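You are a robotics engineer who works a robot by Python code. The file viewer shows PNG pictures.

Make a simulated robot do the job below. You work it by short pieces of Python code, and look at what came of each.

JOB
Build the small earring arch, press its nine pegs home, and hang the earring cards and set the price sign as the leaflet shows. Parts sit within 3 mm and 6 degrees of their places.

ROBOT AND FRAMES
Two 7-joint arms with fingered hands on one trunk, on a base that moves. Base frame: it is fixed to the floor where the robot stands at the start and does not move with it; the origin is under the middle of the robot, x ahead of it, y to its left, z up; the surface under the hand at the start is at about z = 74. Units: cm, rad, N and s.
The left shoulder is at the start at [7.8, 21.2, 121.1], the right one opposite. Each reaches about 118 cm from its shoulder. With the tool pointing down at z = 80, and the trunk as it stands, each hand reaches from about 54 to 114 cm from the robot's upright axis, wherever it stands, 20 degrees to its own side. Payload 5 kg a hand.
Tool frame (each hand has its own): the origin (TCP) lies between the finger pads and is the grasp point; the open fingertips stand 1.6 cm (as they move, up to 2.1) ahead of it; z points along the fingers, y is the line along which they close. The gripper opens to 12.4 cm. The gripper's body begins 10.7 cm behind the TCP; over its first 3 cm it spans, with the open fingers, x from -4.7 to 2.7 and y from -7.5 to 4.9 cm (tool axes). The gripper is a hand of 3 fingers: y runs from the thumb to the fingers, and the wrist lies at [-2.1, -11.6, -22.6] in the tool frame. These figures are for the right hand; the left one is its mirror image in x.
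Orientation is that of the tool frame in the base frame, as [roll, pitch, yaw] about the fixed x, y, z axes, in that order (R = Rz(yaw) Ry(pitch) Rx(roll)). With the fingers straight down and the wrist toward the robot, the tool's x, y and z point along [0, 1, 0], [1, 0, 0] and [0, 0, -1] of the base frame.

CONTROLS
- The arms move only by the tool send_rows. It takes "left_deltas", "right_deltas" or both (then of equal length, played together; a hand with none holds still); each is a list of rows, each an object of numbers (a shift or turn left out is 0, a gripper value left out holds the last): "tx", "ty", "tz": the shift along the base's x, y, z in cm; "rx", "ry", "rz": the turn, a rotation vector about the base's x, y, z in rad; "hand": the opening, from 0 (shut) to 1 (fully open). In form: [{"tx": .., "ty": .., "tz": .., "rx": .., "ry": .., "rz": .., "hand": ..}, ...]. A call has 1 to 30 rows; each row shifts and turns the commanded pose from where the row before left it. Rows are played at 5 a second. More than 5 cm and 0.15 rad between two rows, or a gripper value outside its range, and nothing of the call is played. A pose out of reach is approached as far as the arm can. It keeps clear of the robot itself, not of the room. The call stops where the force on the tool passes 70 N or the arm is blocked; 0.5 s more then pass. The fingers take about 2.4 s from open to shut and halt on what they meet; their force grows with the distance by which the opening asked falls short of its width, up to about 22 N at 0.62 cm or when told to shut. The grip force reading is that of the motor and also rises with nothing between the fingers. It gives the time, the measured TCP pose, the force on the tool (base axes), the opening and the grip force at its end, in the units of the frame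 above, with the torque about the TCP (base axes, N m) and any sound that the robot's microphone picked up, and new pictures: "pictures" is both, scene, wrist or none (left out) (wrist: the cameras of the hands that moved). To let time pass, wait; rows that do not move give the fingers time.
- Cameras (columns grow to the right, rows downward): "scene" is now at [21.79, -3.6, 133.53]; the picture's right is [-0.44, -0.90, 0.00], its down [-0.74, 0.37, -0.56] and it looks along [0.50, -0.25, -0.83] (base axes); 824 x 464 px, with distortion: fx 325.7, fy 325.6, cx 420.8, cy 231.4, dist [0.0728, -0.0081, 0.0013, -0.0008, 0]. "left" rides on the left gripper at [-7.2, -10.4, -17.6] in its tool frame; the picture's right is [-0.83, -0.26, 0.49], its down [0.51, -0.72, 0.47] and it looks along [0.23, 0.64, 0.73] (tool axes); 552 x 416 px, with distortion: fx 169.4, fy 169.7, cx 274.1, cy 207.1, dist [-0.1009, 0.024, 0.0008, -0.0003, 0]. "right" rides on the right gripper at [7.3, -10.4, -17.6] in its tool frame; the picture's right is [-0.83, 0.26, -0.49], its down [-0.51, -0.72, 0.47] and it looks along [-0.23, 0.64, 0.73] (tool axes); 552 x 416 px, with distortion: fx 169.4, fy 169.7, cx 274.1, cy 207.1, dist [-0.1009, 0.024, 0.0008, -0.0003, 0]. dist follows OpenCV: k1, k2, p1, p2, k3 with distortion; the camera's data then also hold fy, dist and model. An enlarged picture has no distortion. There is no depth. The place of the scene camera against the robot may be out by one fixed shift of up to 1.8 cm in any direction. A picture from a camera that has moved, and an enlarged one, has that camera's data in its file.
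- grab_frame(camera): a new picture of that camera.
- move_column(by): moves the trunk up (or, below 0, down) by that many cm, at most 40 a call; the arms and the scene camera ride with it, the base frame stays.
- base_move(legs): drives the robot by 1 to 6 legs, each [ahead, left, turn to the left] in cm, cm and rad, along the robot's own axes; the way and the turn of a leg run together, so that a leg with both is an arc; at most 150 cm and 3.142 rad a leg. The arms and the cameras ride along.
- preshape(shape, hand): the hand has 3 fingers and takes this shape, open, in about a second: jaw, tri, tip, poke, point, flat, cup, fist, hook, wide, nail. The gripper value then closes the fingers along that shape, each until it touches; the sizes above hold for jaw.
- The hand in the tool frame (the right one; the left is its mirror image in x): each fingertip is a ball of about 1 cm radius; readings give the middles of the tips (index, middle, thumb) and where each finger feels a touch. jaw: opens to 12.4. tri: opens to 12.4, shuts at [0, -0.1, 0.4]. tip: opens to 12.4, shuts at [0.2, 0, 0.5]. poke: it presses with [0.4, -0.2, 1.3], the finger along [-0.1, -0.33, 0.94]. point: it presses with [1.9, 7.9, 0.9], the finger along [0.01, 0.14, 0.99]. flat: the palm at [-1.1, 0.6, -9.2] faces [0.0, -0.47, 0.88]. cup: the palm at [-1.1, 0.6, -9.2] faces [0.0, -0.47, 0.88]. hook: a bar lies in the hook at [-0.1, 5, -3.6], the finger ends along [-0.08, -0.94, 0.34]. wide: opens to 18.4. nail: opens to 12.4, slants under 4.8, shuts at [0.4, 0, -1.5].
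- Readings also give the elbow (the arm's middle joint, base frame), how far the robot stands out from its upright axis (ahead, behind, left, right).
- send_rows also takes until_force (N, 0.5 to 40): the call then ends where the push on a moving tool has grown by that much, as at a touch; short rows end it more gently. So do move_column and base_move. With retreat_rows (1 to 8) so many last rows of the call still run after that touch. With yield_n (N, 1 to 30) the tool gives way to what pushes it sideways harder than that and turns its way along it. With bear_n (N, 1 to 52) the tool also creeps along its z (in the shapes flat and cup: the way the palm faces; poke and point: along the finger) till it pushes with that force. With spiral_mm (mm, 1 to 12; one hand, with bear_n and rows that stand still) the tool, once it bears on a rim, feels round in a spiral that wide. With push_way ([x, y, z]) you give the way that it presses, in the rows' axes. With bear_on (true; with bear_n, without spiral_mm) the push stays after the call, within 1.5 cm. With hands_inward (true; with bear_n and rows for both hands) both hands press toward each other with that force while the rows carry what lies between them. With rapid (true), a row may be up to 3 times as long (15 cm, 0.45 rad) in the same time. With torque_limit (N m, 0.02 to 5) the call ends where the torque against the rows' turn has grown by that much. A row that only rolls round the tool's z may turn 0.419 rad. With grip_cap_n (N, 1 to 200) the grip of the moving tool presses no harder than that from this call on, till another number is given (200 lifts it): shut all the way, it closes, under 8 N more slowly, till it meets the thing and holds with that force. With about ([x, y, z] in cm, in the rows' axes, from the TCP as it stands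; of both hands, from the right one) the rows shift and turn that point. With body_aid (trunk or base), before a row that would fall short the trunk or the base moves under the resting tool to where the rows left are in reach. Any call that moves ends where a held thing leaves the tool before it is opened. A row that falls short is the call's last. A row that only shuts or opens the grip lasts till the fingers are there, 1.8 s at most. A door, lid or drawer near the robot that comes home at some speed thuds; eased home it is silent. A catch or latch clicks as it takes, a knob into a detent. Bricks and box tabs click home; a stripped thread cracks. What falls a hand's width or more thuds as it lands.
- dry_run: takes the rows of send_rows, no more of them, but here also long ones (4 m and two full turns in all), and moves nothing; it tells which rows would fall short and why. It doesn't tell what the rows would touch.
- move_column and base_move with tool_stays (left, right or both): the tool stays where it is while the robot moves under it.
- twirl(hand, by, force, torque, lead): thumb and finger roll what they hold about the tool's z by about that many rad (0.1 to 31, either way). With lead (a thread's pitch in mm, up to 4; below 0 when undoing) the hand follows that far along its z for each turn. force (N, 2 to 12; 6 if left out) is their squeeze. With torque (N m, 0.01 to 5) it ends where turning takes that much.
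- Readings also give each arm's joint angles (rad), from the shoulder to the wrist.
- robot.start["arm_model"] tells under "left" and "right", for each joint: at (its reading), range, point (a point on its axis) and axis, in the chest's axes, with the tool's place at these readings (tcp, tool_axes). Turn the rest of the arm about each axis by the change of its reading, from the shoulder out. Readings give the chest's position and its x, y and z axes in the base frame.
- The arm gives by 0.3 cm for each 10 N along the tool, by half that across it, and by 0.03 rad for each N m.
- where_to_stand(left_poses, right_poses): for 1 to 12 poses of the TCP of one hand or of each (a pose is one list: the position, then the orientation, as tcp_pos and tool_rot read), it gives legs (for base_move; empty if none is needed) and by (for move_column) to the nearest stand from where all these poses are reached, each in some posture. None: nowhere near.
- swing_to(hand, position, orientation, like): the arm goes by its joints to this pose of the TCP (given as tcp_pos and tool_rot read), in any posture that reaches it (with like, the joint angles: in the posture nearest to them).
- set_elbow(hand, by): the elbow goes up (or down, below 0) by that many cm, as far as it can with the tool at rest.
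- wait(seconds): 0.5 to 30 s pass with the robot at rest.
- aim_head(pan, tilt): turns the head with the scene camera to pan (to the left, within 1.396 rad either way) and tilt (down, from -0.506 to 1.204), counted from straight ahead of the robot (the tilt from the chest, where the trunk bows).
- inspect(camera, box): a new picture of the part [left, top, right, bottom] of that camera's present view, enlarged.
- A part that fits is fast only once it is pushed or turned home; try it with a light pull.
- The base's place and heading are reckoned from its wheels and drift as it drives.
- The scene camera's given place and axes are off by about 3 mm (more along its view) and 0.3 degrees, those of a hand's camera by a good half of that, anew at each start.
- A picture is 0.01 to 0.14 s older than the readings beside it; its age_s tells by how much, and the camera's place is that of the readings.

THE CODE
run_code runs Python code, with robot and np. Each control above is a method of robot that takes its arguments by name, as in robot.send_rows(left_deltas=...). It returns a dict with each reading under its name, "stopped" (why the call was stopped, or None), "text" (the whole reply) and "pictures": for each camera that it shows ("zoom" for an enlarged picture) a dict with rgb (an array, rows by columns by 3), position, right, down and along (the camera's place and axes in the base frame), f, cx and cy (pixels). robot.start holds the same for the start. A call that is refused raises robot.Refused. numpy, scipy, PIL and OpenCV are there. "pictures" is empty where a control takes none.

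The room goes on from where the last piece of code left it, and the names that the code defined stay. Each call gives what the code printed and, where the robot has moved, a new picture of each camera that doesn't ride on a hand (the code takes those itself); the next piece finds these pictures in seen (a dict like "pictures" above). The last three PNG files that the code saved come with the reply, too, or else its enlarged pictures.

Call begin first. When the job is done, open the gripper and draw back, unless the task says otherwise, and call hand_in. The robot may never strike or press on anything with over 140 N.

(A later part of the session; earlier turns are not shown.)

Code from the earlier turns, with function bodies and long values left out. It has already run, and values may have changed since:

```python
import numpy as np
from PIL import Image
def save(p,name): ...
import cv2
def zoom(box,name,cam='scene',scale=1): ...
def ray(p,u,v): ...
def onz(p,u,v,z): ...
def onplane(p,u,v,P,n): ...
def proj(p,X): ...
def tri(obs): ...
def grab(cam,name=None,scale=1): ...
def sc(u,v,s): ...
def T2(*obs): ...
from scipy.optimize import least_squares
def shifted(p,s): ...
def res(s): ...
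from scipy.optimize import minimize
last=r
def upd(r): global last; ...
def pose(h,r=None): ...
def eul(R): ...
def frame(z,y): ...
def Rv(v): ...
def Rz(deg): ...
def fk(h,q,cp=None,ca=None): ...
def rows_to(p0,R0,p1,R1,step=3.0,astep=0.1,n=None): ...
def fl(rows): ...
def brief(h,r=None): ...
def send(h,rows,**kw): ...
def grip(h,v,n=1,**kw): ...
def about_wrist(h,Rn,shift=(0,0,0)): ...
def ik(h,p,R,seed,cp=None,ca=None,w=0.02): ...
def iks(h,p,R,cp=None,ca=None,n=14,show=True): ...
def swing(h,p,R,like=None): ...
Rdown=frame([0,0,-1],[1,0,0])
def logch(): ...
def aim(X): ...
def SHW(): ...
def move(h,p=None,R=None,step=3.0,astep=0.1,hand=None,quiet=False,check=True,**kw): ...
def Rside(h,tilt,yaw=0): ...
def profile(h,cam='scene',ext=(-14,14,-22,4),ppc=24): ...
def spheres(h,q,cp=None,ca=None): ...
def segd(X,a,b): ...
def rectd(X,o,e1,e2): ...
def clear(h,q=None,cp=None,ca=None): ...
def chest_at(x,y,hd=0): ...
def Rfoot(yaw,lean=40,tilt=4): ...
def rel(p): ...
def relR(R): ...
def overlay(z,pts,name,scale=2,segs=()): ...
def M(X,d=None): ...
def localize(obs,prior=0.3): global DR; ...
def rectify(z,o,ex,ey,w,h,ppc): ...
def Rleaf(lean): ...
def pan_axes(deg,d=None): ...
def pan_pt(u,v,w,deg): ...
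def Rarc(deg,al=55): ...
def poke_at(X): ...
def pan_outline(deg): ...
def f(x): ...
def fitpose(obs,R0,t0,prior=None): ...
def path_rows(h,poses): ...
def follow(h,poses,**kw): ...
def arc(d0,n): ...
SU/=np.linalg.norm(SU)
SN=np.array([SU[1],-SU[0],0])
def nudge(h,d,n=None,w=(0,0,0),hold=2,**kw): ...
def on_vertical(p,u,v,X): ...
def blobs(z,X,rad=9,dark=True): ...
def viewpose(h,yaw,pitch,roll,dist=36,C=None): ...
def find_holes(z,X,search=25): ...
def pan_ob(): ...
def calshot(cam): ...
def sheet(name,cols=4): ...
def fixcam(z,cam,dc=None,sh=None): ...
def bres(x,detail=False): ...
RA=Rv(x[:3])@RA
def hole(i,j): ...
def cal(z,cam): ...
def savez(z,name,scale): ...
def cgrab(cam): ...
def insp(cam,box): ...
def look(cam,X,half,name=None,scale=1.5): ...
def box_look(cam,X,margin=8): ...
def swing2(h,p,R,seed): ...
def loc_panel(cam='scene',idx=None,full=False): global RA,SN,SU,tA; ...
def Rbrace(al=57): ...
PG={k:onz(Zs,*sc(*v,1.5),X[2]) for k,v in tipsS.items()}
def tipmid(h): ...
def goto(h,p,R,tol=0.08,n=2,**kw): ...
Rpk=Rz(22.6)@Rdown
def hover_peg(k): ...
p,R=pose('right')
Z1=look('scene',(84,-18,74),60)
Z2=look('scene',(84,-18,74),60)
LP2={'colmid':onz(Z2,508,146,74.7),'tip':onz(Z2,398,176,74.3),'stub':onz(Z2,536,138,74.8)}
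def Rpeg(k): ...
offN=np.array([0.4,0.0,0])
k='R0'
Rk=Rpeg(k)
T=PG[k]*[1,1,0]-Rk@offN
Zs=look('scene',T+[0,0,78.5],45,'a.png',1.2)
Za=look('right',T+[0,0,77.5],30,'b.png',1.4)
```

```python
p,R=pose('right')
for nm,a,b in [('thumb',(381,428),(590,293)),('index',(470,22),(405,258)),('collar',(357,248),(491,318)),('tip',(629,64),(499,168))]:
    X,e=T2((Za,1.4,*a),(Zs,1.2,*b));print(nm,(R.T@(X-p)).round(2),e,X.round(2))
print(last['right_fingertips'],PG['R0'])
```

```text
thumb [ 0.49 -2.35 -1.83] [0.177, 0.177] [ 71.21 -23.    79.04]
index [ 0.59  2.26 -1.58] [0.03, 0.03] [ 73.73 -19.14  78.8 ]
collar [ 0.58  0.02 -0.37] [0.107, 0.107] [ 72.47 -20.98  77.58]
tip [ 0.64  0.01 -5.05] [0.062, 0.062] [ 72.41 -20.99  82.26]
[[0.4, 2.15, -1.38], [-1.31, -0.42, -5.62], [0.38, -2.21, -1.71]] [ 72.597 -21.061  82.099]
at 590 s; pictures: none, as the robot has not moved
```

```python
TIPN=np.array([0.4,0,-1.55])
def tiltx(R,deg): return R@Rv([np.radians(deg),0,0])
p,R=pose('right');Rn=tiltx(Rk,-4.5);print(Rn[:,1])
c=p+R@TIPN
goto('right',c-Rn@TIPN,Rn)
r=send('right',[{'tz':-0.25}]*9,until_force=2.5);brief('right')
r=send('right',[{}]*3,bear_n=3);brief('right')
r=send('right',[{'hand':0.0},{},{},{},{}],bear_n=3,grip_cap_n=5);brief('right');print(last['right_fingertips'])
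r=nudge('right',[0,0,0.6],n=3);brief('right');print(last['right_fingertips'])
Z1=look('right',T+[0,0,77.5],30)
r=upd(robot.wait(seconds=10));brief('right');print(last['right_fingertips'])
Z2=look('right',T+[0,0,77.5],30)
Image.fromarray(np.hstack([Z1['rgb'],Z2['rgb']])).save('a.png')
Zs=look('scene',T+[0,0,78.5],45,'b.png',1.2)
```

```text
[0.563 0.823 0.078]
R p[ 72.96 -21.12  75.8 ] rot[3.063 0.001 2.546] F[-0.2, 0.2, 2.0] M[-0.04, 0.0, 0.04] op2.38 gf0.0 q[ 1.56  0.63 -0.94  1.05  1.57 -1.05 -0.85] STOP:stopped in row 8 (right hand): the force on the tool changed by as much as was asked; the commanded pose now lies on the row's line, as far along as the tool got right_touch:[None, None, [0.22, -2.33, -0.55]]
R p[ 73.01 -21.15  75.78] rot[3.063 0.001 2.546] F[0.0, 0.5, 3.8] M[-0.1, 0.06, 0.03] op2.44 gf0.1 q[ 1.56  0.62 -0.94  1.04  1.57 -1.05 -0.85] right_touch:[None, None, [0.43, -2.26, -0.57]]
R p[ 73.17 -21.26  75.61] rot[ 3.063 -0.001  2.546] F[-0.1, 0.4, 4.2] M[-0.03, 0.05, 0.0] op0.89 gf5.5 q[ 1.56  0.62 -0.94  1.04  1.57 -1.05 -0.85] right_touch:[[0.68, 0.64, -1.31], None, [0.45, -1.25, -1.34]]
[[0.65, 1.4, -1.34], [-1.26, -0.47, -6.82], [0.31, -1.74, -1.76]]
R p[ 73.1  -21.07  76.21] rot[3.063 0.001 2.546] F[-0.6, 0.2, 0.0] M[-0.01, 0.0, 0.01] op0.83 gf4.8 q[ 1.56  0.63 -0.93  1.05  1.57 -1.05 -0.85] right_touch:[[0.34, 0.53, -1.41], None, [0.44, -0.88, -1.77]]
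[[0.65, 1.4, -1.34], [-1.26, -0.47, -6.82], [0.31, -1.74, -1.76]]
R p[ 73.11 -21.06  76.21] rot[ 3.061 -0.001  2.546] F[-0.3, 0.1, -0.5] M[-0.03, 0.03, -0.01] op0.83 gf4.8 q[ 1.56  0.63 -0.93  1.05  1.57 -1.05 -0.85] right_touch:[[0.44, 0.46, -1.37], None, [0.56, -0.89, -1.65]]
[[0.65, 1.4, -1.34], [-1.26, -0.47, -6.82], [0.31, -1.74, -1.76]]
at 608 s; pictures: scene, a.png, b.png
```

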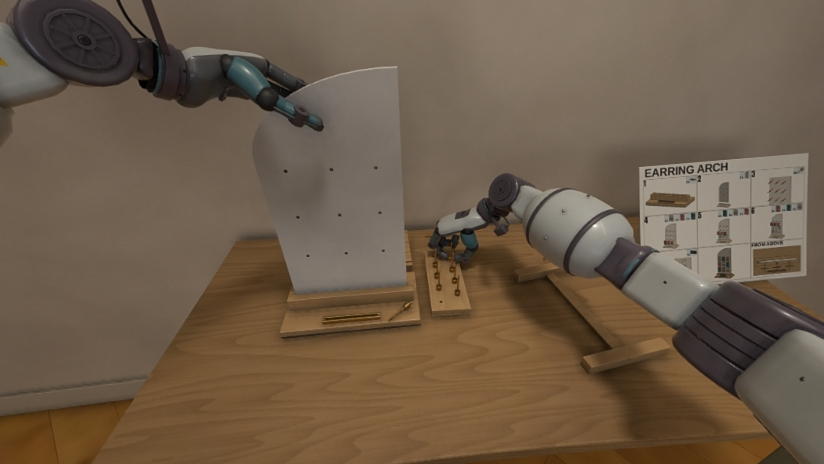

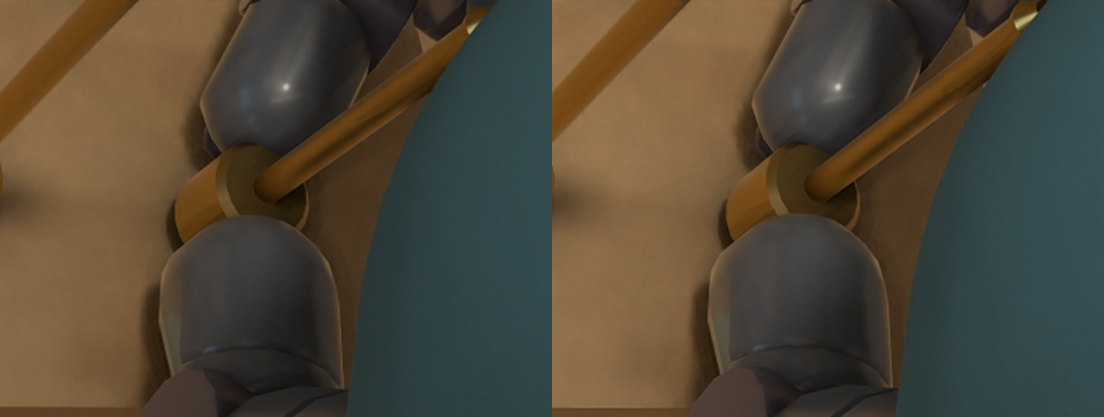

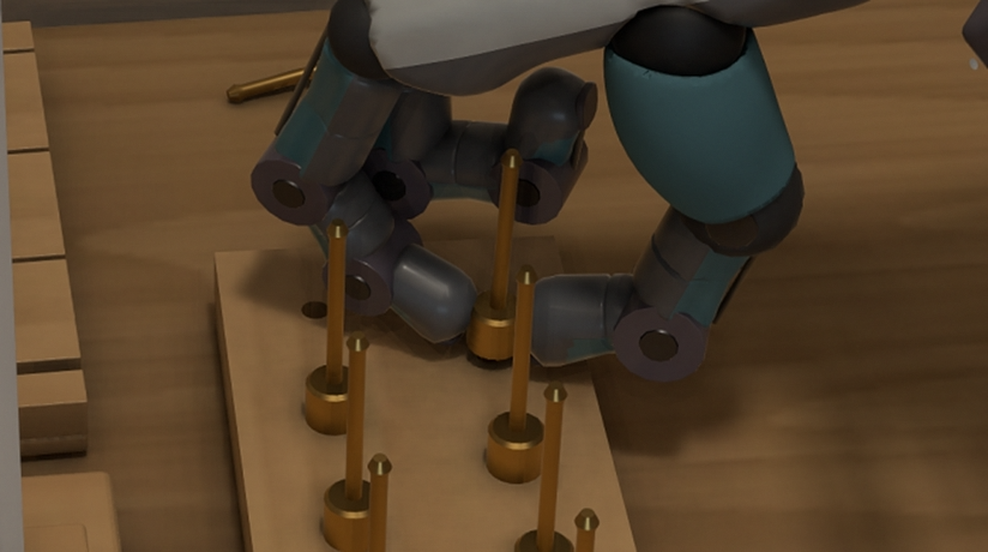

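```python
r=nudge('right',[0,0,0.8],n=2);
r=upd(robot.wait(seconds=4));brief('right')
Z3=look('right',pose('right')[0]+[0,0,1.3],30)
assert last['right_opening']>0.6
r=nudge('right',[0,0,7.5],n=7);brief('right')
assert last['right_opening']>0.6
Rins=tiltx(frame(SN,SU),-4.5)
p,R=pose('right')
follow('right',[(np.array([60,-24,88]),R),(np.array([50,-18,91]),tiltx(frame(SN*0.7+[0,0,-0.7],SU),-4.5)),(hole(0,2)-SN*9,Rins)])
assert last['right_opening']>0.6
goto('right',hole(0,2)-SN*3.0-Rins@TIPN,Rins);brief('right')
aim(hole(1,1)-SN*3)
p,R=pose('right');X=p+R@TIPN
Z4=look('right',X,30)
Image.fromarray(np.hstack([Z3['rgb'],Z4['rgb']])).save('a.png')
Zs=look('scene',X,45,'b.png',1.5);Zb=look('left',X,34,'c.png',2)
```

```text
R p[ 73.   -21.19  77.02] rot[ 3.061 -0.001  2.546] F[-0.3, -0.3, 0.0] M[0.01, 0.01, -0.05] op0.84 gf4.7 q[ 1.56  0.63 -0.93  1.06  1.57 -1.06 -0.84] right_touch:[[0.52, 0.48, -1.55], None, [0.56, -0.85, -1.65]]
R p[ 73.08 -21.11  84.39] rot[3.063 0.001 2.546] F[0.8, -0.2, 0.1] M[-0.01, -0.01, 0.02] op0.83 gf4.7 q[ 1.64  0.66 -0.93  1.13  1.57 -1.13 -0.75] right_touch:[[0.42, 0.45, -1.43], None, [0.41, -0.87, -1.66]]
R p[54.08 -1.34 90.4 ] rot[-2.671  1.563 -2.729] F[0.0, -0.1, 0.0] M[-0.03, 0.02, -0.02] op0.83 gf4.7 q[ 0.86  0.69 -0.71  2.16 -0.11 -0.44 -0.74] right_touch:[[0.43, 0.5, -1.5], None, [0.36, -0.95, -1.73]]
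R p[61.59 -2.08 90.81] rot[2.068 1.564 2.006] F[-0.1, 0.7, -0.9] M[-0.03, -0.02, 0.01] op0.77 gf5.3 q[ 1.    0.66 -0.75  2.   -0.04 -0.36 -0.74] right_touch:[[0.46, 0.47, -1.36], None, [0.39, -0.89, -1.51]]
at 623 s; pictures: scene, a.png, b.png, c.png
```

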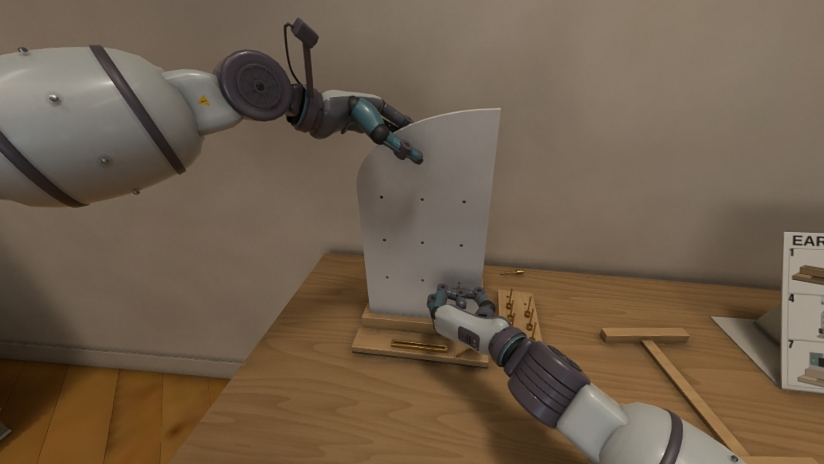

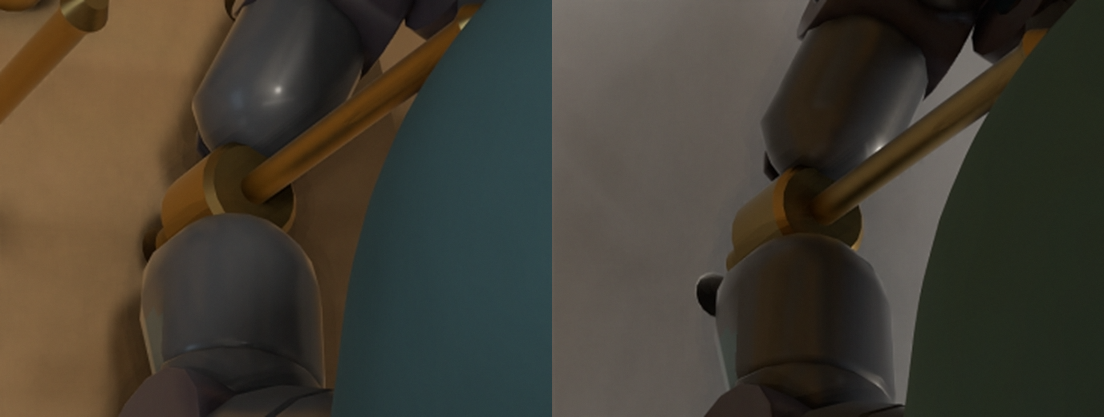

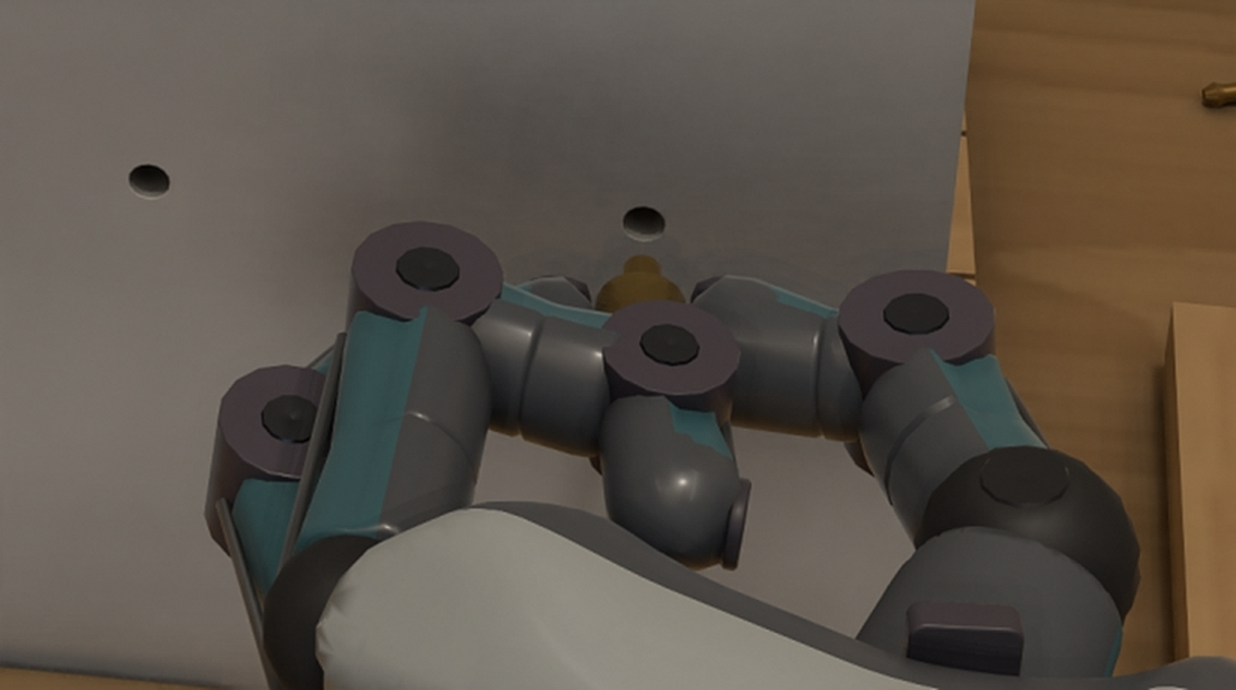

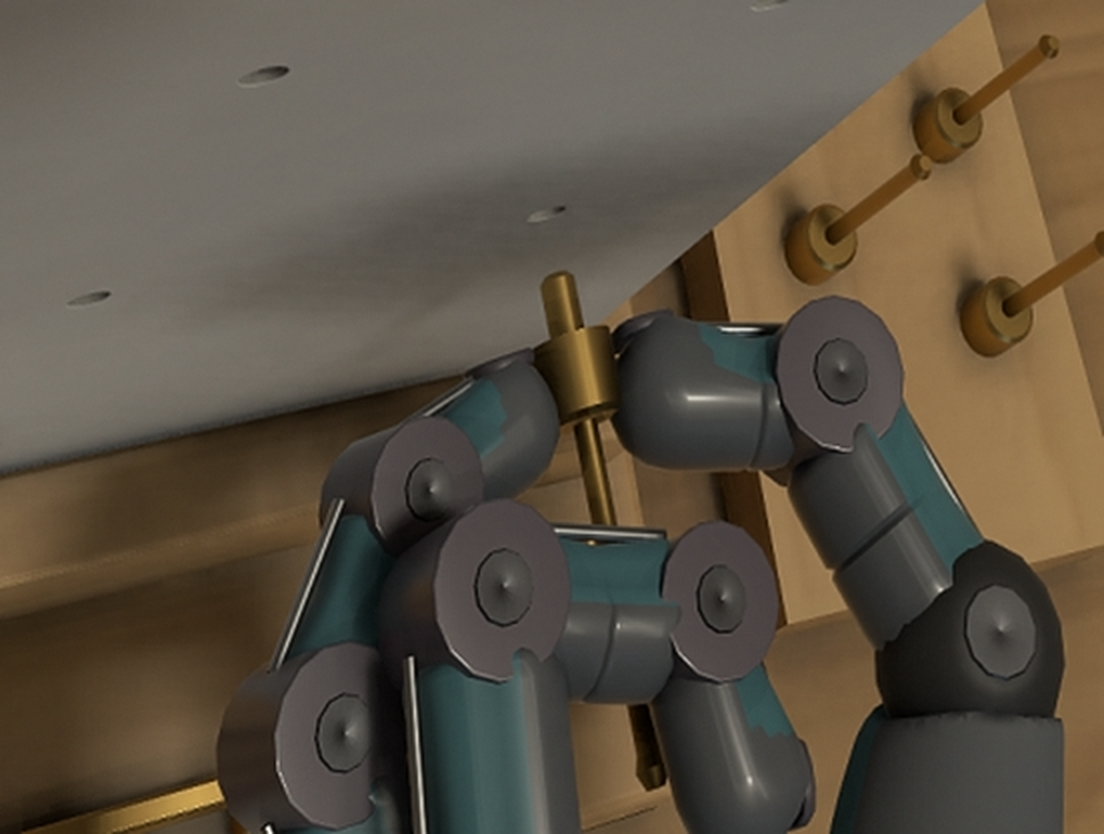

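```python
def anchor(z,s,uv,X):
    o,d=ray(z,*sc(*uv,s));v=X-o;e=v-d*(v@d);return shifted(z,e),e
def fitpeg(H,views,prior_dir=None):
    # views: (z,scale,hole_uv,[(s or None,uv),...]) ; s = distance from stub tip
    V=[]
    for z,s,huv,pts in views:
        if huv is not None: z,e=anchor(z,s,huv,H);print('  cam off',e.round(2),end='')
        V.append((z,s,pts))
    def f(x):
        T=H+RA@x[:3];a=RA@np.array([x[3],x[4],1]);a/=np.linalg.norm(a);out=[]
        for z,s,pts in V:
            for sd,uv in pts:
                o,d=ray(z,*sc(*uv,s))
                if sd is None: n=np.cross(a,d);out.append((T-o)@n/np.linalg.norm(n))
                else: v=T-a*sd-o;out+=list(v-d*(v@d))
        return np.array(out+[0.3*x[3],0.3*x[4]])
    s=least_squares(f,[0,0,-1,0,0]);x=s.x
    print('\n stub u,v,n',x[:3].round(2),'dir u,v deg',np.degrees(x[3:]).round(1),'res',np.abs(s.fun).max().round(3));return x
xp=fitpeg(hole(0,2),[(Zb,2,(546,213),[(0.03,(557,277)),(6.75,(651,772)),(None,(594,470))]),(Zs,1.5,(644,223),[(0.03,(643,270))]),(Z4,1,(163,295),[(2.15,(268,207)),(None,(448,78))])])
```

```text
cam off [0.23 0.08 0.  ]  cam off [0.02 0.01 0.02]  cam off [ 0.01 -0.06  0.05]
 stub u,v,n [-0.04 -0.12 -0.96] dir u,v deg [ 1.2 -0.4] res 0.03
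at 623 s; pictures: none, as the robot has not moved
```

```python
def fr(r,h='right'):
    F=np.array(r.get(h+'_mean force',r[h+'_wrist_force']));return (RA.T@F).round(1)
def pr_(r,H,h='right'):
    p,R=pose(h);return (RA.T@(p+R@TIPN-H)).round(2)
H=hole(0,2);print(pr_(last,H))
r=nudge('right',RA@[0.04,0.12,0.6],n=3);print(pr_(r,H),fr(r))
for i in range(8):
    r=nudge('right',RA@[0,0,0.15],n=1,hold=3);print(pr_(r,H),fr(r),r['right_opening'],r.get('heard'))
    if fr(r)[2]<-2: break
p,R=pose('right');X=p+R@TIPN
Zs=look('scene',X,45,'b.png',1.2);Zb=look('left',X,34,'c.png',1.6)
```

```text
[ 0.16 -0.03 -3.03]
[ 0.01  0.04 -2.28] [ 0.3 -0.2  0.5]
[ 0.05 -0.03 -2.15] [ 0.1 -0.2  0.3] 0.79 None
[ 0.    0.04 -2.12] [ 0.1 -0.4  0.1] 0.79 None
[ 0.11  0.07 -1.87] [-0.   0.1 -0.3] 0.79 None
[-0.03  0.01 -1.85] [ 0.7 -0.1  0.3] 0.79 None
[ 0.13 -0.04 -1.57] [ 0.5 -0.3 -0.3] 0.79 None
[ 0.1   0.   -1.52] [ 0.2  0.  -1.8] 0.79 None
[ 0.08  0.04 -1.47] [ 0.6 -0.2 -2.5] 0.82 None
at 631 s; pictures: scene, b.png, c.png
```

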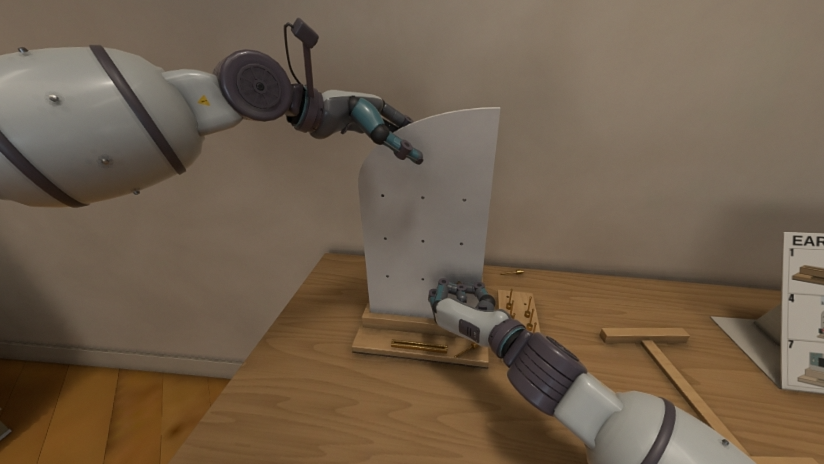

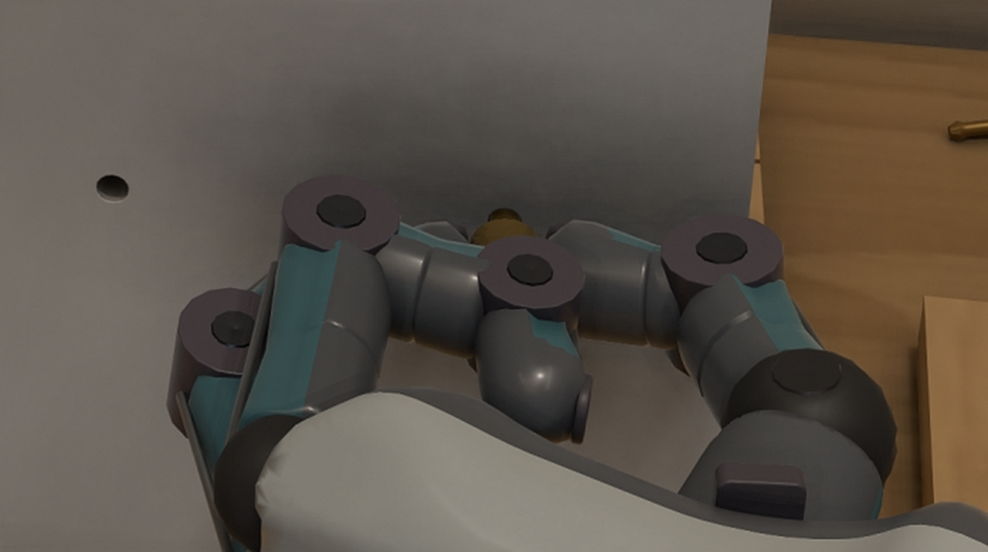

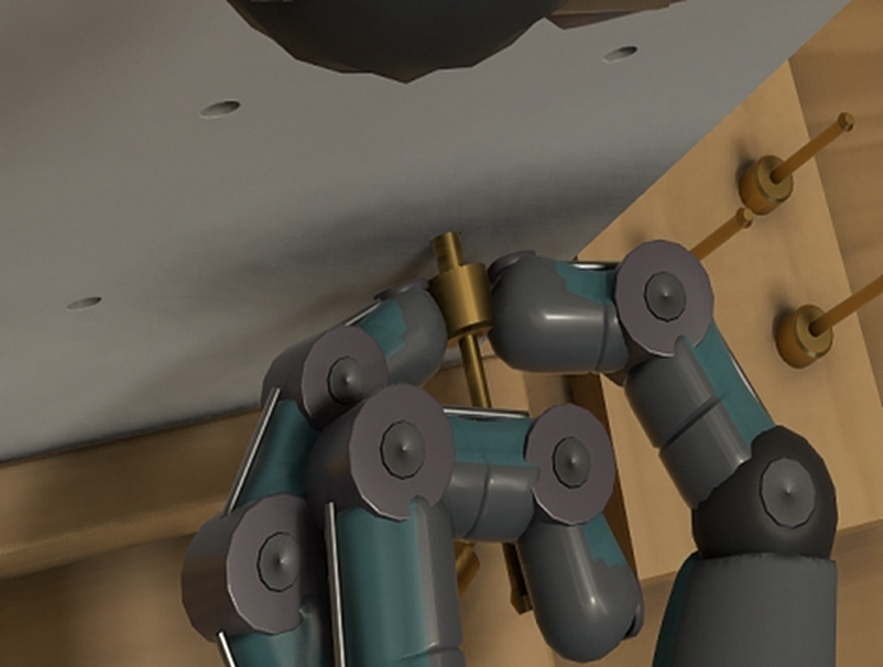

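```python
for i in range(6):
    r=nudge('left',-SN*0.2,n=1,hold=3);print('L',fr(r,'left'),r.get('left_touch'),'R',fr(r))
    if r.get('left_touch'): break
r=send('right',[{'hand':0.0},{},{}],grip_cap_n=16);print(r['right_opening'],r['right_grip_force'],r['right_touch'])
for i in range(8):
    r=nudge('right',RA@[0,0,0.15],n=1,hold=3);print(pr_(r,H),fr(r),'L',fr(r,'left'),r['right_opening'],r['right_grip_force'],r.get('heard'))
    if fr(r)[2]<-12: break
p,R=pose('right');X=p+R@TIPN
Zb=look('left',X,34,'c.png',1.6)
```

```text
L [0.1 0.1 1.1] [[-0.82, 2.27, 0.51], [1.48, 2.23, 0.49], None] R [ 0.6 -0.3 -2.5]
0.68 16.1 [[0.51, 0.59, -1.36], None, [0.48, -0.82, -1.51]]
[ 0.11 -0.06 -1.26] [-0.3 -0.1 -3.8] L [-0.2 -0.1  0.9] 0.71 15.6 None
[ 0.   -0.03 -1.22] [-1.2 -0.2 -5.1] L [ 0.3 -0.3  1.8] 0.73 16.2 None
[ 0.22  0.13 -1.2 ] [-1.2  0.3 -6.5] L [ 0.  -0.3  1.9] 0.74 16.2 None
[ 0.16  0.04 -1.19] [-1.4 -0.7 -6.6] L [-0.1 -0.5  1.7] 0.74 15.6 None
[ 0.15  0.04 -1.14] [-0.6 -0.7 -8.5] L [0.4 0.9 2.6] 0.74 16.2 None
[ 0.05 -0.03 -0.79] [-1.1 -0.3 -8.7] L [ 0.2 -0.3  2.8] 0.77 15.8 None
[ 0.18 -0.08 -0.71] [-1.3 -0.4 -8.9] L [-0.8  0.   2.4] 0.77 15.6 snap
[ 0.17 -0.08 -0.69] [  0.   -0.5 -10.8] L [0.1 0.2 2.8] 0.78 15.9 None
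at 640 s; pictures: scene, c.png
```

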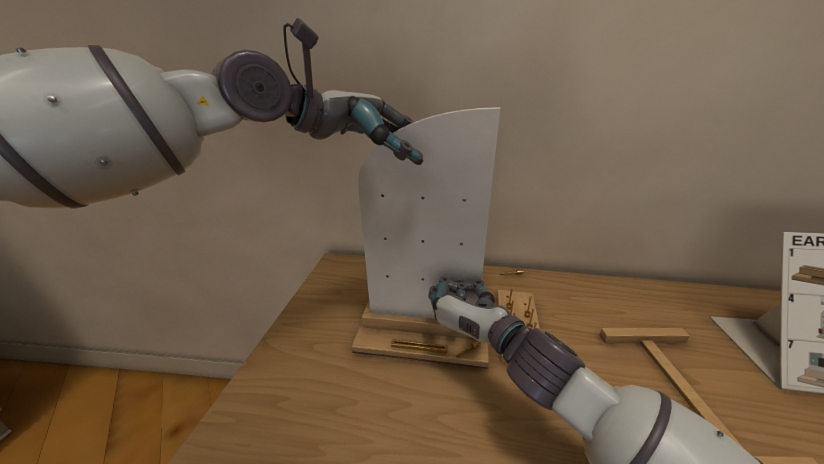

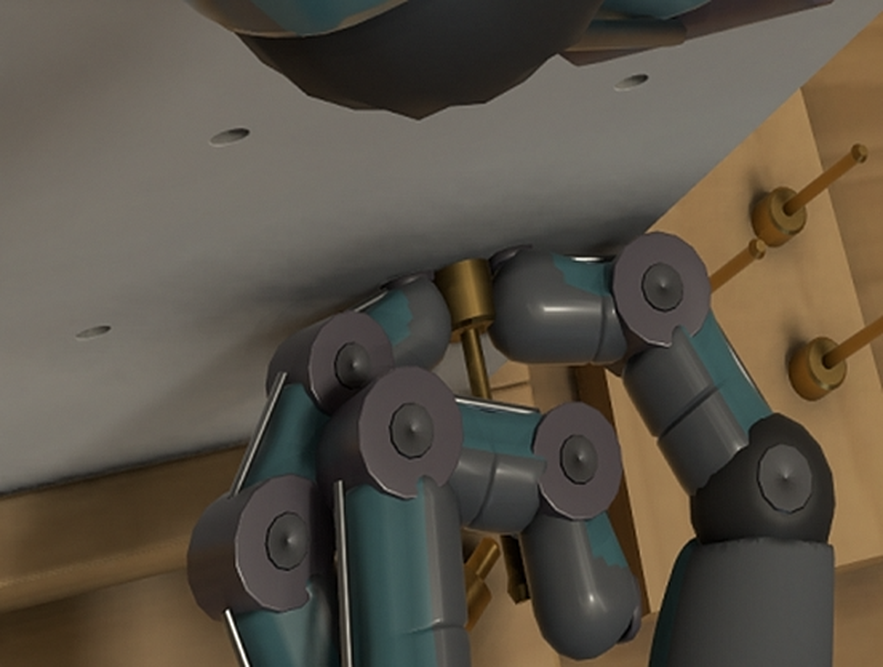

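```python
def release_peg(H):
    for i in range(12):
        r=nudge('right',RA@[0,0,-0.15],n=1,hold=2)
        if fr(r)[2]>-0.7: break
    print('unloaded',pr_(r,H),fr(r))
    r=send('right',[{'hand':0.2},{},{}],grip_cap_n=5)
    r=nudge('right',-SN*7.5,n=8,until_force=4);print('back',pr_(r,H),fr(r),r['stopped'])
for i in range(9):
    r=nudge('right',RA@[0,0,-0.15],n=1,hold=3);print(pr_(r,H),fr(r),r['right_opening'])
    if fr(r)[2]>2: break
r=send('right',[{'hand':0.2},{},{}],grip_cap_n=5)
r=nudge('right',-SN*7.5,n=8,until_force=4);brief('right')
Zb=look('left',H,34,'c.png',1.6)
```

```text
[ 0.17 -0.08 -0.72] [ -1.1  -0.4 -10. ] 0.78
[ 0.18 -0.08 -0.73] [ 0.  -0.3 -7. ] 0.76
[ 0.18 -0.08 -0.75] [-1.  -0.3 -4.9] 0.74
[ 0.21 -0.11 -0.83] [ 1.2 -0.6 -1.7] 0.7
[ 0.13  0.01 -0.9 ] [ 1.  -0.4 -0. ] 0.68
[ 0.08  0.07 -1.03] [ 1.4 -2.3 -0.2] 0.68
[ 0.04  0.12 -1.09] [ 1.3 -2.2  0.8] 0.67
[ 0.07  0.07 -1.39] [ 0.6 -1.6  0. ] 0.61
[ 0.06 -0.03 -1.33] [ 0.4 -0.9  2.3] 0.61
R p[55.62 -1.27 90.91] rot[1.927 1.564 1.865] F[0.1, -0.2, -0.3] M[-0.04, -0.01, -0.02] op2.49 gf0.1 q[ 0.89  0.68 -0.72  2.14 -0.1  -0.43 -0.74]
at 654 s; pictures: scene, c.png
```

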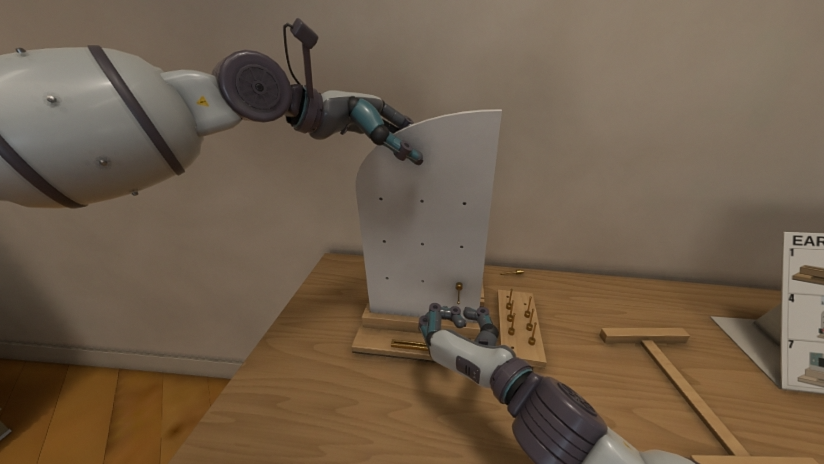

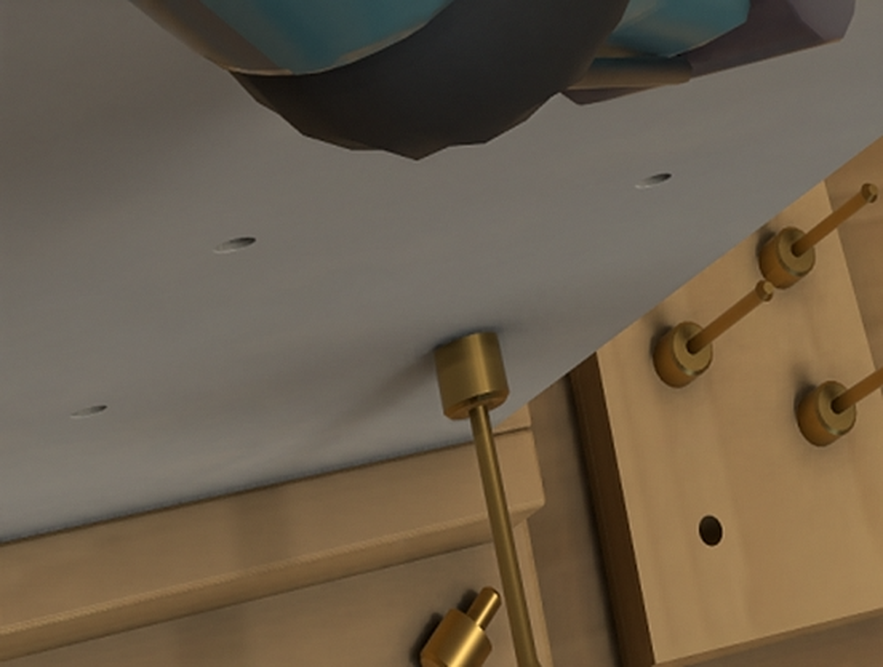

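```python
def grads(z,sig=1.0):
    lab=cv2.cvtColor(z['rgb'],cv2.COLOR_RGB2LAB).astype(np.float32);lab[...,1:]*=1.5
    lab=cv2.GaussianBlur(lab,(0,0),sig)
    return cv2.Sobel(lab,cv2.CV_32F,1,0,ksize=3)/8,cv2.Sobel(lab,cv2.CV_32F,0,1,ksize=3)/8
def edgescore(G,uv,nrm,cap=5.0,w=None):
    m=uv.astype(np.float32).reshape(1,-1,2)
    gx=cv2.remap(G[0],m[...,0],m[...,1],cv2.INTER_LINEAR)[0];gy=cv2.remap(G[1],m[...,0],m[...,1],cv2.INTER_LINEAR)[0]
    gn=np.linalg.norm(gx*nrm[:,:1]+gy*nrm[:,1:],axis=1);gt=np.linalg.norm(-gx*nrm[:,1:]+gy*nrm[:,:1],axis=1)
    s=np.clip(gn-gt,0,None);s=s/(s+cap)
    return s.mean() if w is None else (s*w).sum()/w.sum()
def to2d(z,X,Tn):
    uv=proj(z,X);t=proj(z,X+0.01*Tn)-uv;t/=np.linalg.norm(t,axis=1,keepdims=True)+1e-9
    return uv,np.stack([-t[:,1],t[:,0]],1)
def circle(C,a,r,n=24,th=None):
    e1=np.cross(a,[0.3,0.5,0.81]);e1/=np.linalg.norm(e1);e2=np.cross(a,e1);th=np.linspace(0,2*np.pi,n,endpoint=False)
    return C+r*(np.cos(th)[:,None]*e1+np.sin(th)[:,None]*e2),-np.sin(th)[:,None]*e1+np.cos(th)[:,None]*e2
def peg_edges(z,T,a,stub=True,rodmax=6.3):
    v=T-a*2-z['position'];v/=np.linalg.norm(v);n=np.cross(a,v);n/=np.linalg.norm(n);X=[];Tn=[]
    back=(a@v)>0
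    for r_,s0,s1,k in ([(0.295,0.12,0.8,8)] if stub else [])+[(0.7,1.0,2.05,8),(0.2,2.4,rodmax,22)]:
        for sg in (-1,1):
            s=np.linspace(s0,s1,k);X.append(T-s[:,None]*a+sg*r_*n);Tn.append(np.tile(a,(k,1)))
    far=v-a*(v@a);far/=np.linalg.norm(far)
    for s,r_,side in ([(0.03,0.26,-1 if back else 0)] if stub else [])+[(0.93,0.69,-1 if back else 0),(2.12,0.68,0 if back else -1)]:
        c,t=circle(T-s*a,a,r_,24 if r_>0.5 else 14)
        if side: m=((c-(T-s*a))@far)<0.05;c,t=c[m],t[m]
        X.append(c);Tn.append(t)
    return to2d(z,np.vstack(X),np.vstack(Tn))
def drawpts(z,uvs,scale=1.0,col=(0,255,0),gain=1.3):
    im=cv2.resize(np.clip(z['rgb']*gain,0,255).astype(np.uint8),None,fx=scale,fy=scale,interpolation=cv2.INTER_CUBIC)
    for uv in uvs:
        for p in uv: cv2.circle(im,tuple(int(round(c*16)) for c in (p+0.5)*scale-0.5),12,col,-1,cv2.LINE_AA,4)
    return im
def crop(im,c,w,h):
    x0=int(np.clip(c[0]-w/2,0,im.shape[1]-w));y0=int(np.clip(c[1]-h/2,0,im.shape[0]-h));return im[y0:y0+h,x0:x0+w]
UP=np.array([0,0,1.])
def fit_standing(k):
    T0=PG[k]*[1,1,0]+[0,0,75.42];z=look('right',T0+[0,0,2.5],30);G=grads(z,1.3)
    def f(x): return -edgescore(G,*peg_edges(z,T0+[x[0],x[1],0],-UP,stub=False))
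    g=np.arange(-0.45,0.46,0.05);best=min((f((a,b)),a,b) for a in g for b in g)
    s=minimize(f,best[1:],method='Nelder-Mead',options=dict(initial_simplex=np.array(best[1:])+[[0,0],[.03,0],[0,.03]],xatol=0.005))
    T=T0+[s.x[0],s.x[1],0];print('fit',k,s.x.round(2),'score',round(-s.fun,2))
    return T,drawpts(z,[peg_edges(z,T,-UP,stub=False)[0]])
def approach_peg(k,yaw=None):
    Rk=tiltx(Rpeg(k) if yaw is None else Rz(yaw)@Rdown,-4.5);C=PG[k]*[1,1,0]
    p,R=pose('right');print(clear('right')['panel'])
    way=[]
    if abs(R[2,2])<0.7: way=[(np.array([48,-14,max(p[2],93)]),R),(np.array([52,-22,94]),tiltx(frame(SN*0.7+[0,0,-0.7],SU),-4.5)),(np.array([60,-23,90]),Rk)]
    follow('right',way+[(C+[0,0,88]-Rk@TIPN,Rk)])
    goto('right',C+[0,0,84.5]-Rk@TIPN,Rk)
    goto('right',C+[0,0,78.7]-Rk@TIPN,Rk,step=1.0,until_force=3)
    T,im=fit_standing(k);p,R=pose('right')
    c=T*[1,1,0]+[0,0,(p+R@TIPN)[2]+0.16];e=R.T@(c-p)-[0.54,-0.05,-1.71];print('offset in tool',e.round(2))
    return R@e*[1,1,0],im
d,im=approach_peg('L1');Image.fromarray(im).resize((828,624)).save('a.png');print(clear('right'))
```

```text
(10.2, 'pip')
R p[ 71.65 -16.61  86.25] rot[ 3.058  0.001 -3.13 ] F[-0.8, 0.4, -1.3] M[0.01, 0.02, -0.02] op2.49 gf0.1 q[ 1.77  0.49 -1.01  0.83  1.8  -1.49 -1.37]
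fit L1 [-0.07  0.02] score 0.36
offset in tool [-0.03  0.05 -0.  ]
{'leaf': (26.8, 'fore15'), 'wall': (11.3, 'fore0'), 'table': (5.2, 'pip'), 'panel': (7.2, 'pip')}
at 664 s; pictures: scene, a.png
```

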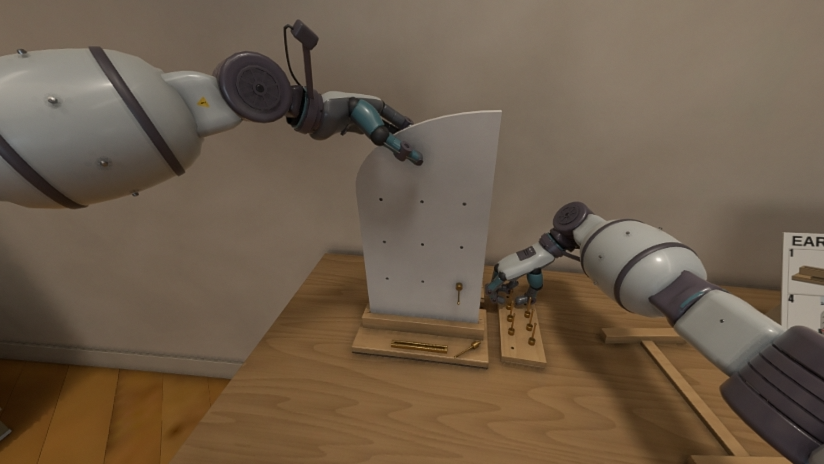

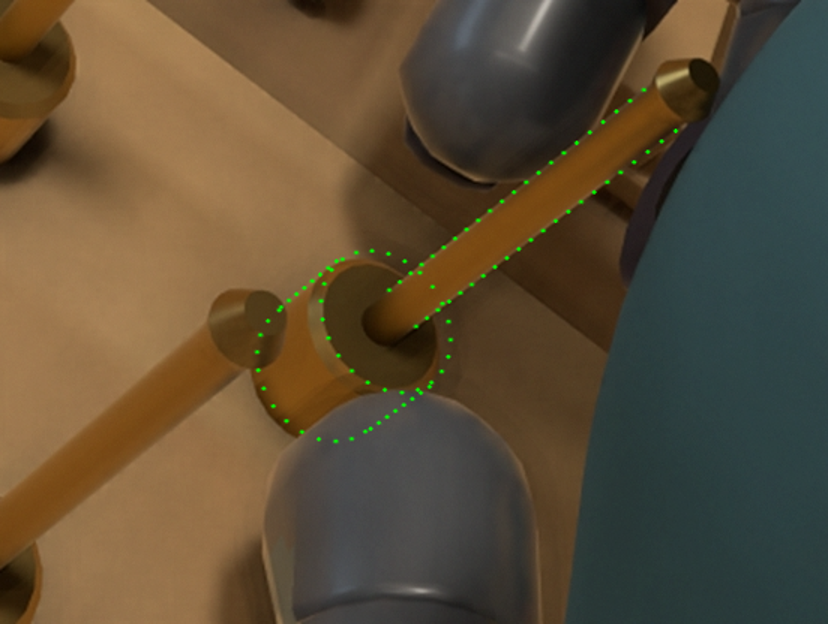

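```python
def peg_edges(z,T,a,stub=True,rodmax=6.3):
    v=T-a*2-z['position'];v/=np.linalg.norm(v);n=np.cross(a,v);n/=np.linalg.norm(n);X=[];Tn=[]
    for r_,s0,s1,k in ([(0.295,0.12,0.8,10)] if stub else [])+[(0.69,1.0,2.0,8),(0.2,2.4,rodmax,20)]:
        for sg in (-1,1):
            s=np.linspace(s0,s1,k);X.append(T-s[:,None]*a+sg*r_*n);Tn.append(np.tile(a,(k,1)))
    far=v-a*(v@a);far/=np.linalg.norm(far)
    for s,r_,side,k in ([(0.03,0.26,-1,20)] if stub else [])+[(0.93,0.68,-1,24),(2.15,0.6,0,24),(2.05,0.69,0,24),(6.95,0.16,0,8),(6.72,0.27,0,10)]:
        c,t=circle(T-s*a,a,r_,k)
        if side: m=((c-(T-s*a))@far)<0.03;c,t=c[m],t[m]
        X.append(c);Tn.append(t)
    return to2d(z,np.vstack(X),np.vstack(Tn))
def centre_peg(k):
    T,im=fit_standing(k);p,R=pose('right')
    c=T*[1,1,0]+[0,0,(p+R@TIPN)[2]+0.16];e=R.T@(c-p)-[0.54,-0.05,-1.71];print('offset in tool',e.round(2))
    return R@e*[1,1,0],im
def take_peg(d):
    nudge('right',d,n=1,hold=1)
    r=send('right',[{'tz':-0.25}]*10,until_force=2.5);z0=r['right_tcp_pos'][2]
    r=send('right',[{}]*3,bear_n=3)
    r=send('right',[{'hand':0.0},{},{},{},{}],bear_n=3,grip_cap_n=5)
    r=nudge('right',[0,0,0.6],n=3);r=upd(robot.wait(seconds=1.5))
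    print('touch z',z0,'op',r['right_opening'],r['right_grip_force'],r.get('right_touch'))
    t=r.get('right_touch');assert r['right_opening']>0.7 and t and t[0] and t[2]
    r=nudge('right',[0,0,0.8],n=2);assert r['right_opening']>0.68
    r=nudge('right',[0,0,7.5],n=7);assert r['right_opening']>0.68
def Rinsf(roll=-28): return tiltx(Rv(SN*np.radians(roll))@frame(SN,SU),-4.5)
def carry_peg(H,roll=-28,dist=3.2):
    p,R=pose('right');Ri=Rinsf(roll)
    mid=H-SN*15;mid[2]=max(mid[2],93)
    follow('right',[(np.array([57,-24,89]),R),(np.array([49,-18,93]),tiltx(frame(SN*0.7+[0,0,-0.7],SU),-4.5)),(mid,Ri),(H-SN*9,Ri)])
    assert last['right_opening']>0.65
    goto('right',H-SN*dist-Ri@TIPN,Ri)
def hole_edges(z,Hs):
    X=[];Tn=[]
    for h in Hs: c,t=circle(h,RA[:,2],0.315,28);X.append(c);Tn.append(t)
    return to2d(z,np.vstack(X),np.vstack(Tn))
def anchor_auto(z,H,Hs,rng=0.55):
    G=grads(z,1.0);uv,nr=hole_edges(z,Hs);ppc=z['f']/((H-z['position'])@z['along'])
    g=np.arange(-rng*ppc,rng*ppc,0.8);f=lambda x:-edgescore(G,uv+np.array(x),nr,3.0)
    b=min((f((a,c)),a,c) for a in g for c in g)
    s=minimize(f,b[1:],method='Nelder-Mead',options=dict(initial_simplex=np.array(b[1:])+[[0,0],[.5,0],[0,.5]],xatol=0.05))
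    zz,e=anchor(z,1,proj(z,[H])[0]+s.x,H);return zz,e,-s.fun
def measure_peg(H,name='a.png',halves=(40,34,30)):
    p,R=pose('right');a0=R@np.array([0,-np.sin(np.radians(4.5))*1,np.cos(np.radians(4.5))]);a0=RA[:,2];T0=p+R@TIPN+a0*1.95;V=[]
    for cam,hf in zip(('scene','left','right'),halves):
        z=look(cam,T0-a0*1.5,hf);z,e,s_=anchor_auto(z,H,[H],0.55 if cam=='left' else 0.35);print(cam,e.round(2),round(s_,2),end='; ');V.append((z,grads(z,1.1)))
    def geo(x):
        a=RA@np.array([x[3],x[4],1]);a/=np.linalg.norm(a);return T0+RA@x[:3]-2*a0+2*a,a
    def f(x):
        T,a=geo(x);return -sum(w*edgescore(G,*peg_edges(z,T,a)) for (z,G),w in zip(V,(0.7,1,1)))+0.03*(x[:3]**2).sum()
    rng=np.random.default_rng(1);c=[rng.normal(0,1,5)*[.15,.15,.15,.035,.04] for i in range(500)];c.sort(key=f);best=None
    for x0 in c[:6]:
        s=minimize(f,x0,method='Nelder-Mead',options=dict(initial_simplex=np.vstack([x0,x0+np.diag([.06,.06,.06,.015,.015])]),xatol=0.003,fatol=1e-4,maxfev=400))
        if best is None or s.fun<best.fun: best=s
    T,a=geo(best.x);x=RA.T@(T-H);print('\nstub u,v,n',x.round(2),'dir',np.degrees(best.x[3:]).round(1),'score',round(-best.fun,2))
    ims=[crop(drawpts(z,[peg_edges(z,T,a)[0],hole_edges(z,[H])[0][::2]],s_),proj(z,[T-a*(0.3 if s_>1.6 else 1.3)])[0]*s_,440,440) for (z,G),s_ in zip(V,(2.2,1.9,1.25))]
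    Image.fromarray(np.hstack(ims)).save(name);return x,best.x[3:]
d,im=centre_peg('L1');Image.fromarray(im).save('b.png')
take_peg(d);H=hole(0,1);carry_peg(H);brief('right')
xs,ang=measure_peg(H)
```

```text
fit L1 [-0.12 -0.07] score 0.38
offset in tool [ 0.03 -0.05 -0.01]
touch z 75.85 op 0.8 5.3 [[0.53, 0.48, -1.39], None, [0.38, -0.88, -1.6]]
R p[54.91  6.78 90.54] rot[-1.647  1.085 -1.706] F[0.0, 0.9, 0.5] M[0.0, 0.01, 0.0] op0.73 gf5.1 q[ 1.3   0.64 -1.14  2.15  0.02 -0.93 -0.96] right_touch:[[0.51, 0.51, -1.34], None, [0.41, -0.9, -1.55]]
R p[62.51  5.76 90.62] rot[-1.645  1.085 -1.696] F[0.7, 0.1, -0.5] M[-0.02, 0.0, -0.02] op0.73 gf5.0 q[ 1.38  0.62 -1.13  1.98  0.12 -0.8  -1.  ] right_touch:[[0.54, 0.48, -1.4], None, [0.36, -0.9, -1.69]]
scene [0.12 0.03 0.16] 0.7; left [0.5  0.2  0.04] 0.52; right [ 0.03 -0.05 -0.  ] 0.65; 
stub u,v,n [ 0.07  0.26 -0.87] dir [ 3.1 -0.1] score 0.66
at 681 s; pictures: scene, b.png, a.png
```

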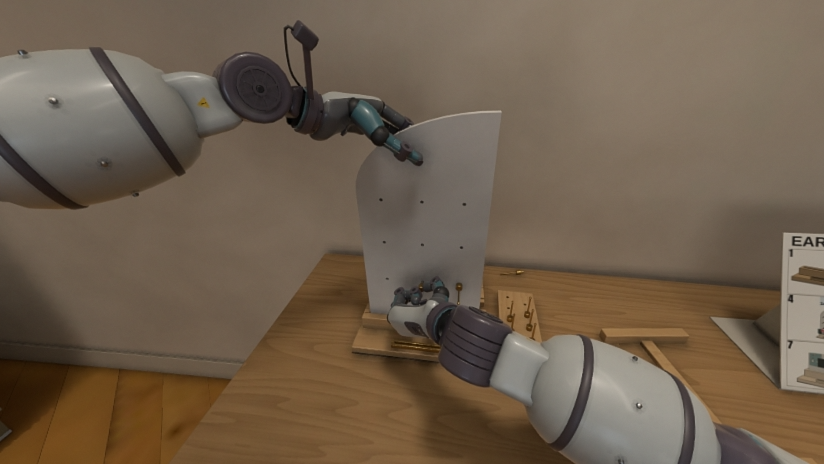

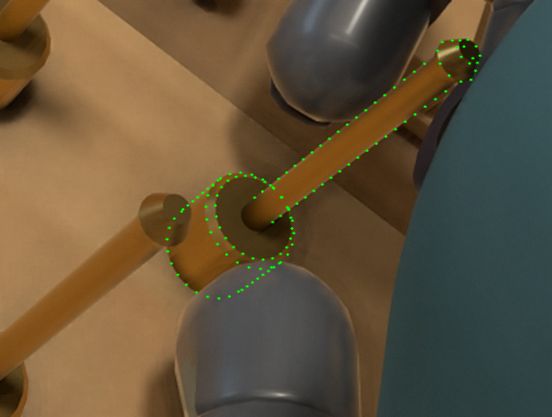

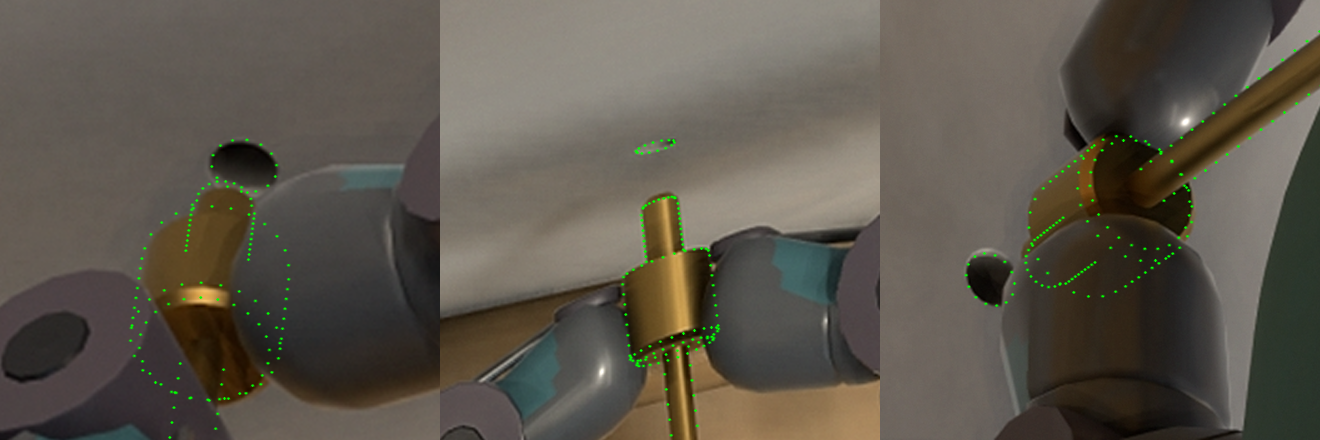

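```python
def correct(H,xs,ang,n_to=-0.55,gain=1.0):
    p,R=pose('right');T=H+RA@xs
    a=RA@np.array([ang[0],ang[1],1]);a/=np.linalg.norm(a);w=np.cross(a,RA[:,2])*0.8
    if np.linalg.norm(w)<0.015: w*=0
    Tn=H+RA@[xs[0]*(1-gain),xs[1]*(1-gain),n_to];pn=Tn+Rv(w)@(p-T)
    return nudge('right',pn-p,w=w,n=3,hold=2)
def push_peg(H,maxit=26):
    p0=pr_(last,H);firm=False;snap=False;log=[]
    for i in range(maxit):
        r=nudge('right',RA@[0,0,0.15],n=1,hold=2);F=fr(r);x=pr_(r,H);log.append((float(x[2]),float(F[2])))
        if r.get('heard'): print('heard',r['heard']);snap=snap or r['heard']=='snap'
        if snap or r['right_opening']<0.45 or F[2]<-15: break
        if F[2]<-2.2 and not firm: print(log);return 'contact'
    print(log);return 'snap' if snap else 'end'
def press_home(H,maxit=16):
    r=send('right',[{'hand':0.0},{},{}],grip_cap_n=16);log=[];snap=r.get('heard')=='snap'
    for i in range(maxit):
        if snap: break
        r=nudge('right',RA@[0,0,0.15],n=1,hold=2);F=fr(r);x=pr_(r,H);log.append((float(x[2]),float(F[2]),float(fr(r,'left')[2])))
        if r.get('heard'): print('heard',r['heard']);snap=r['heard']=='snap'
        if r['right_opening']<0.45 or F[2]<-15: break
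    print(log);return snap
xs[1]-=0.05
correct(H,xs,ang,-0.7)
xs,ang=measure_peg(H)
```

```text
scene [0.12 0.03 0.16] 0.69; left [0.5  0.2  0.04] 0.51; right [ 0.04 -0.09  0.01] 0.4; 
stub u,v,n [ 0.01  0.06 -0.66] dir [-0.3 -0.9] score 0.69
at 682 s; pictures: scene, a.png
```

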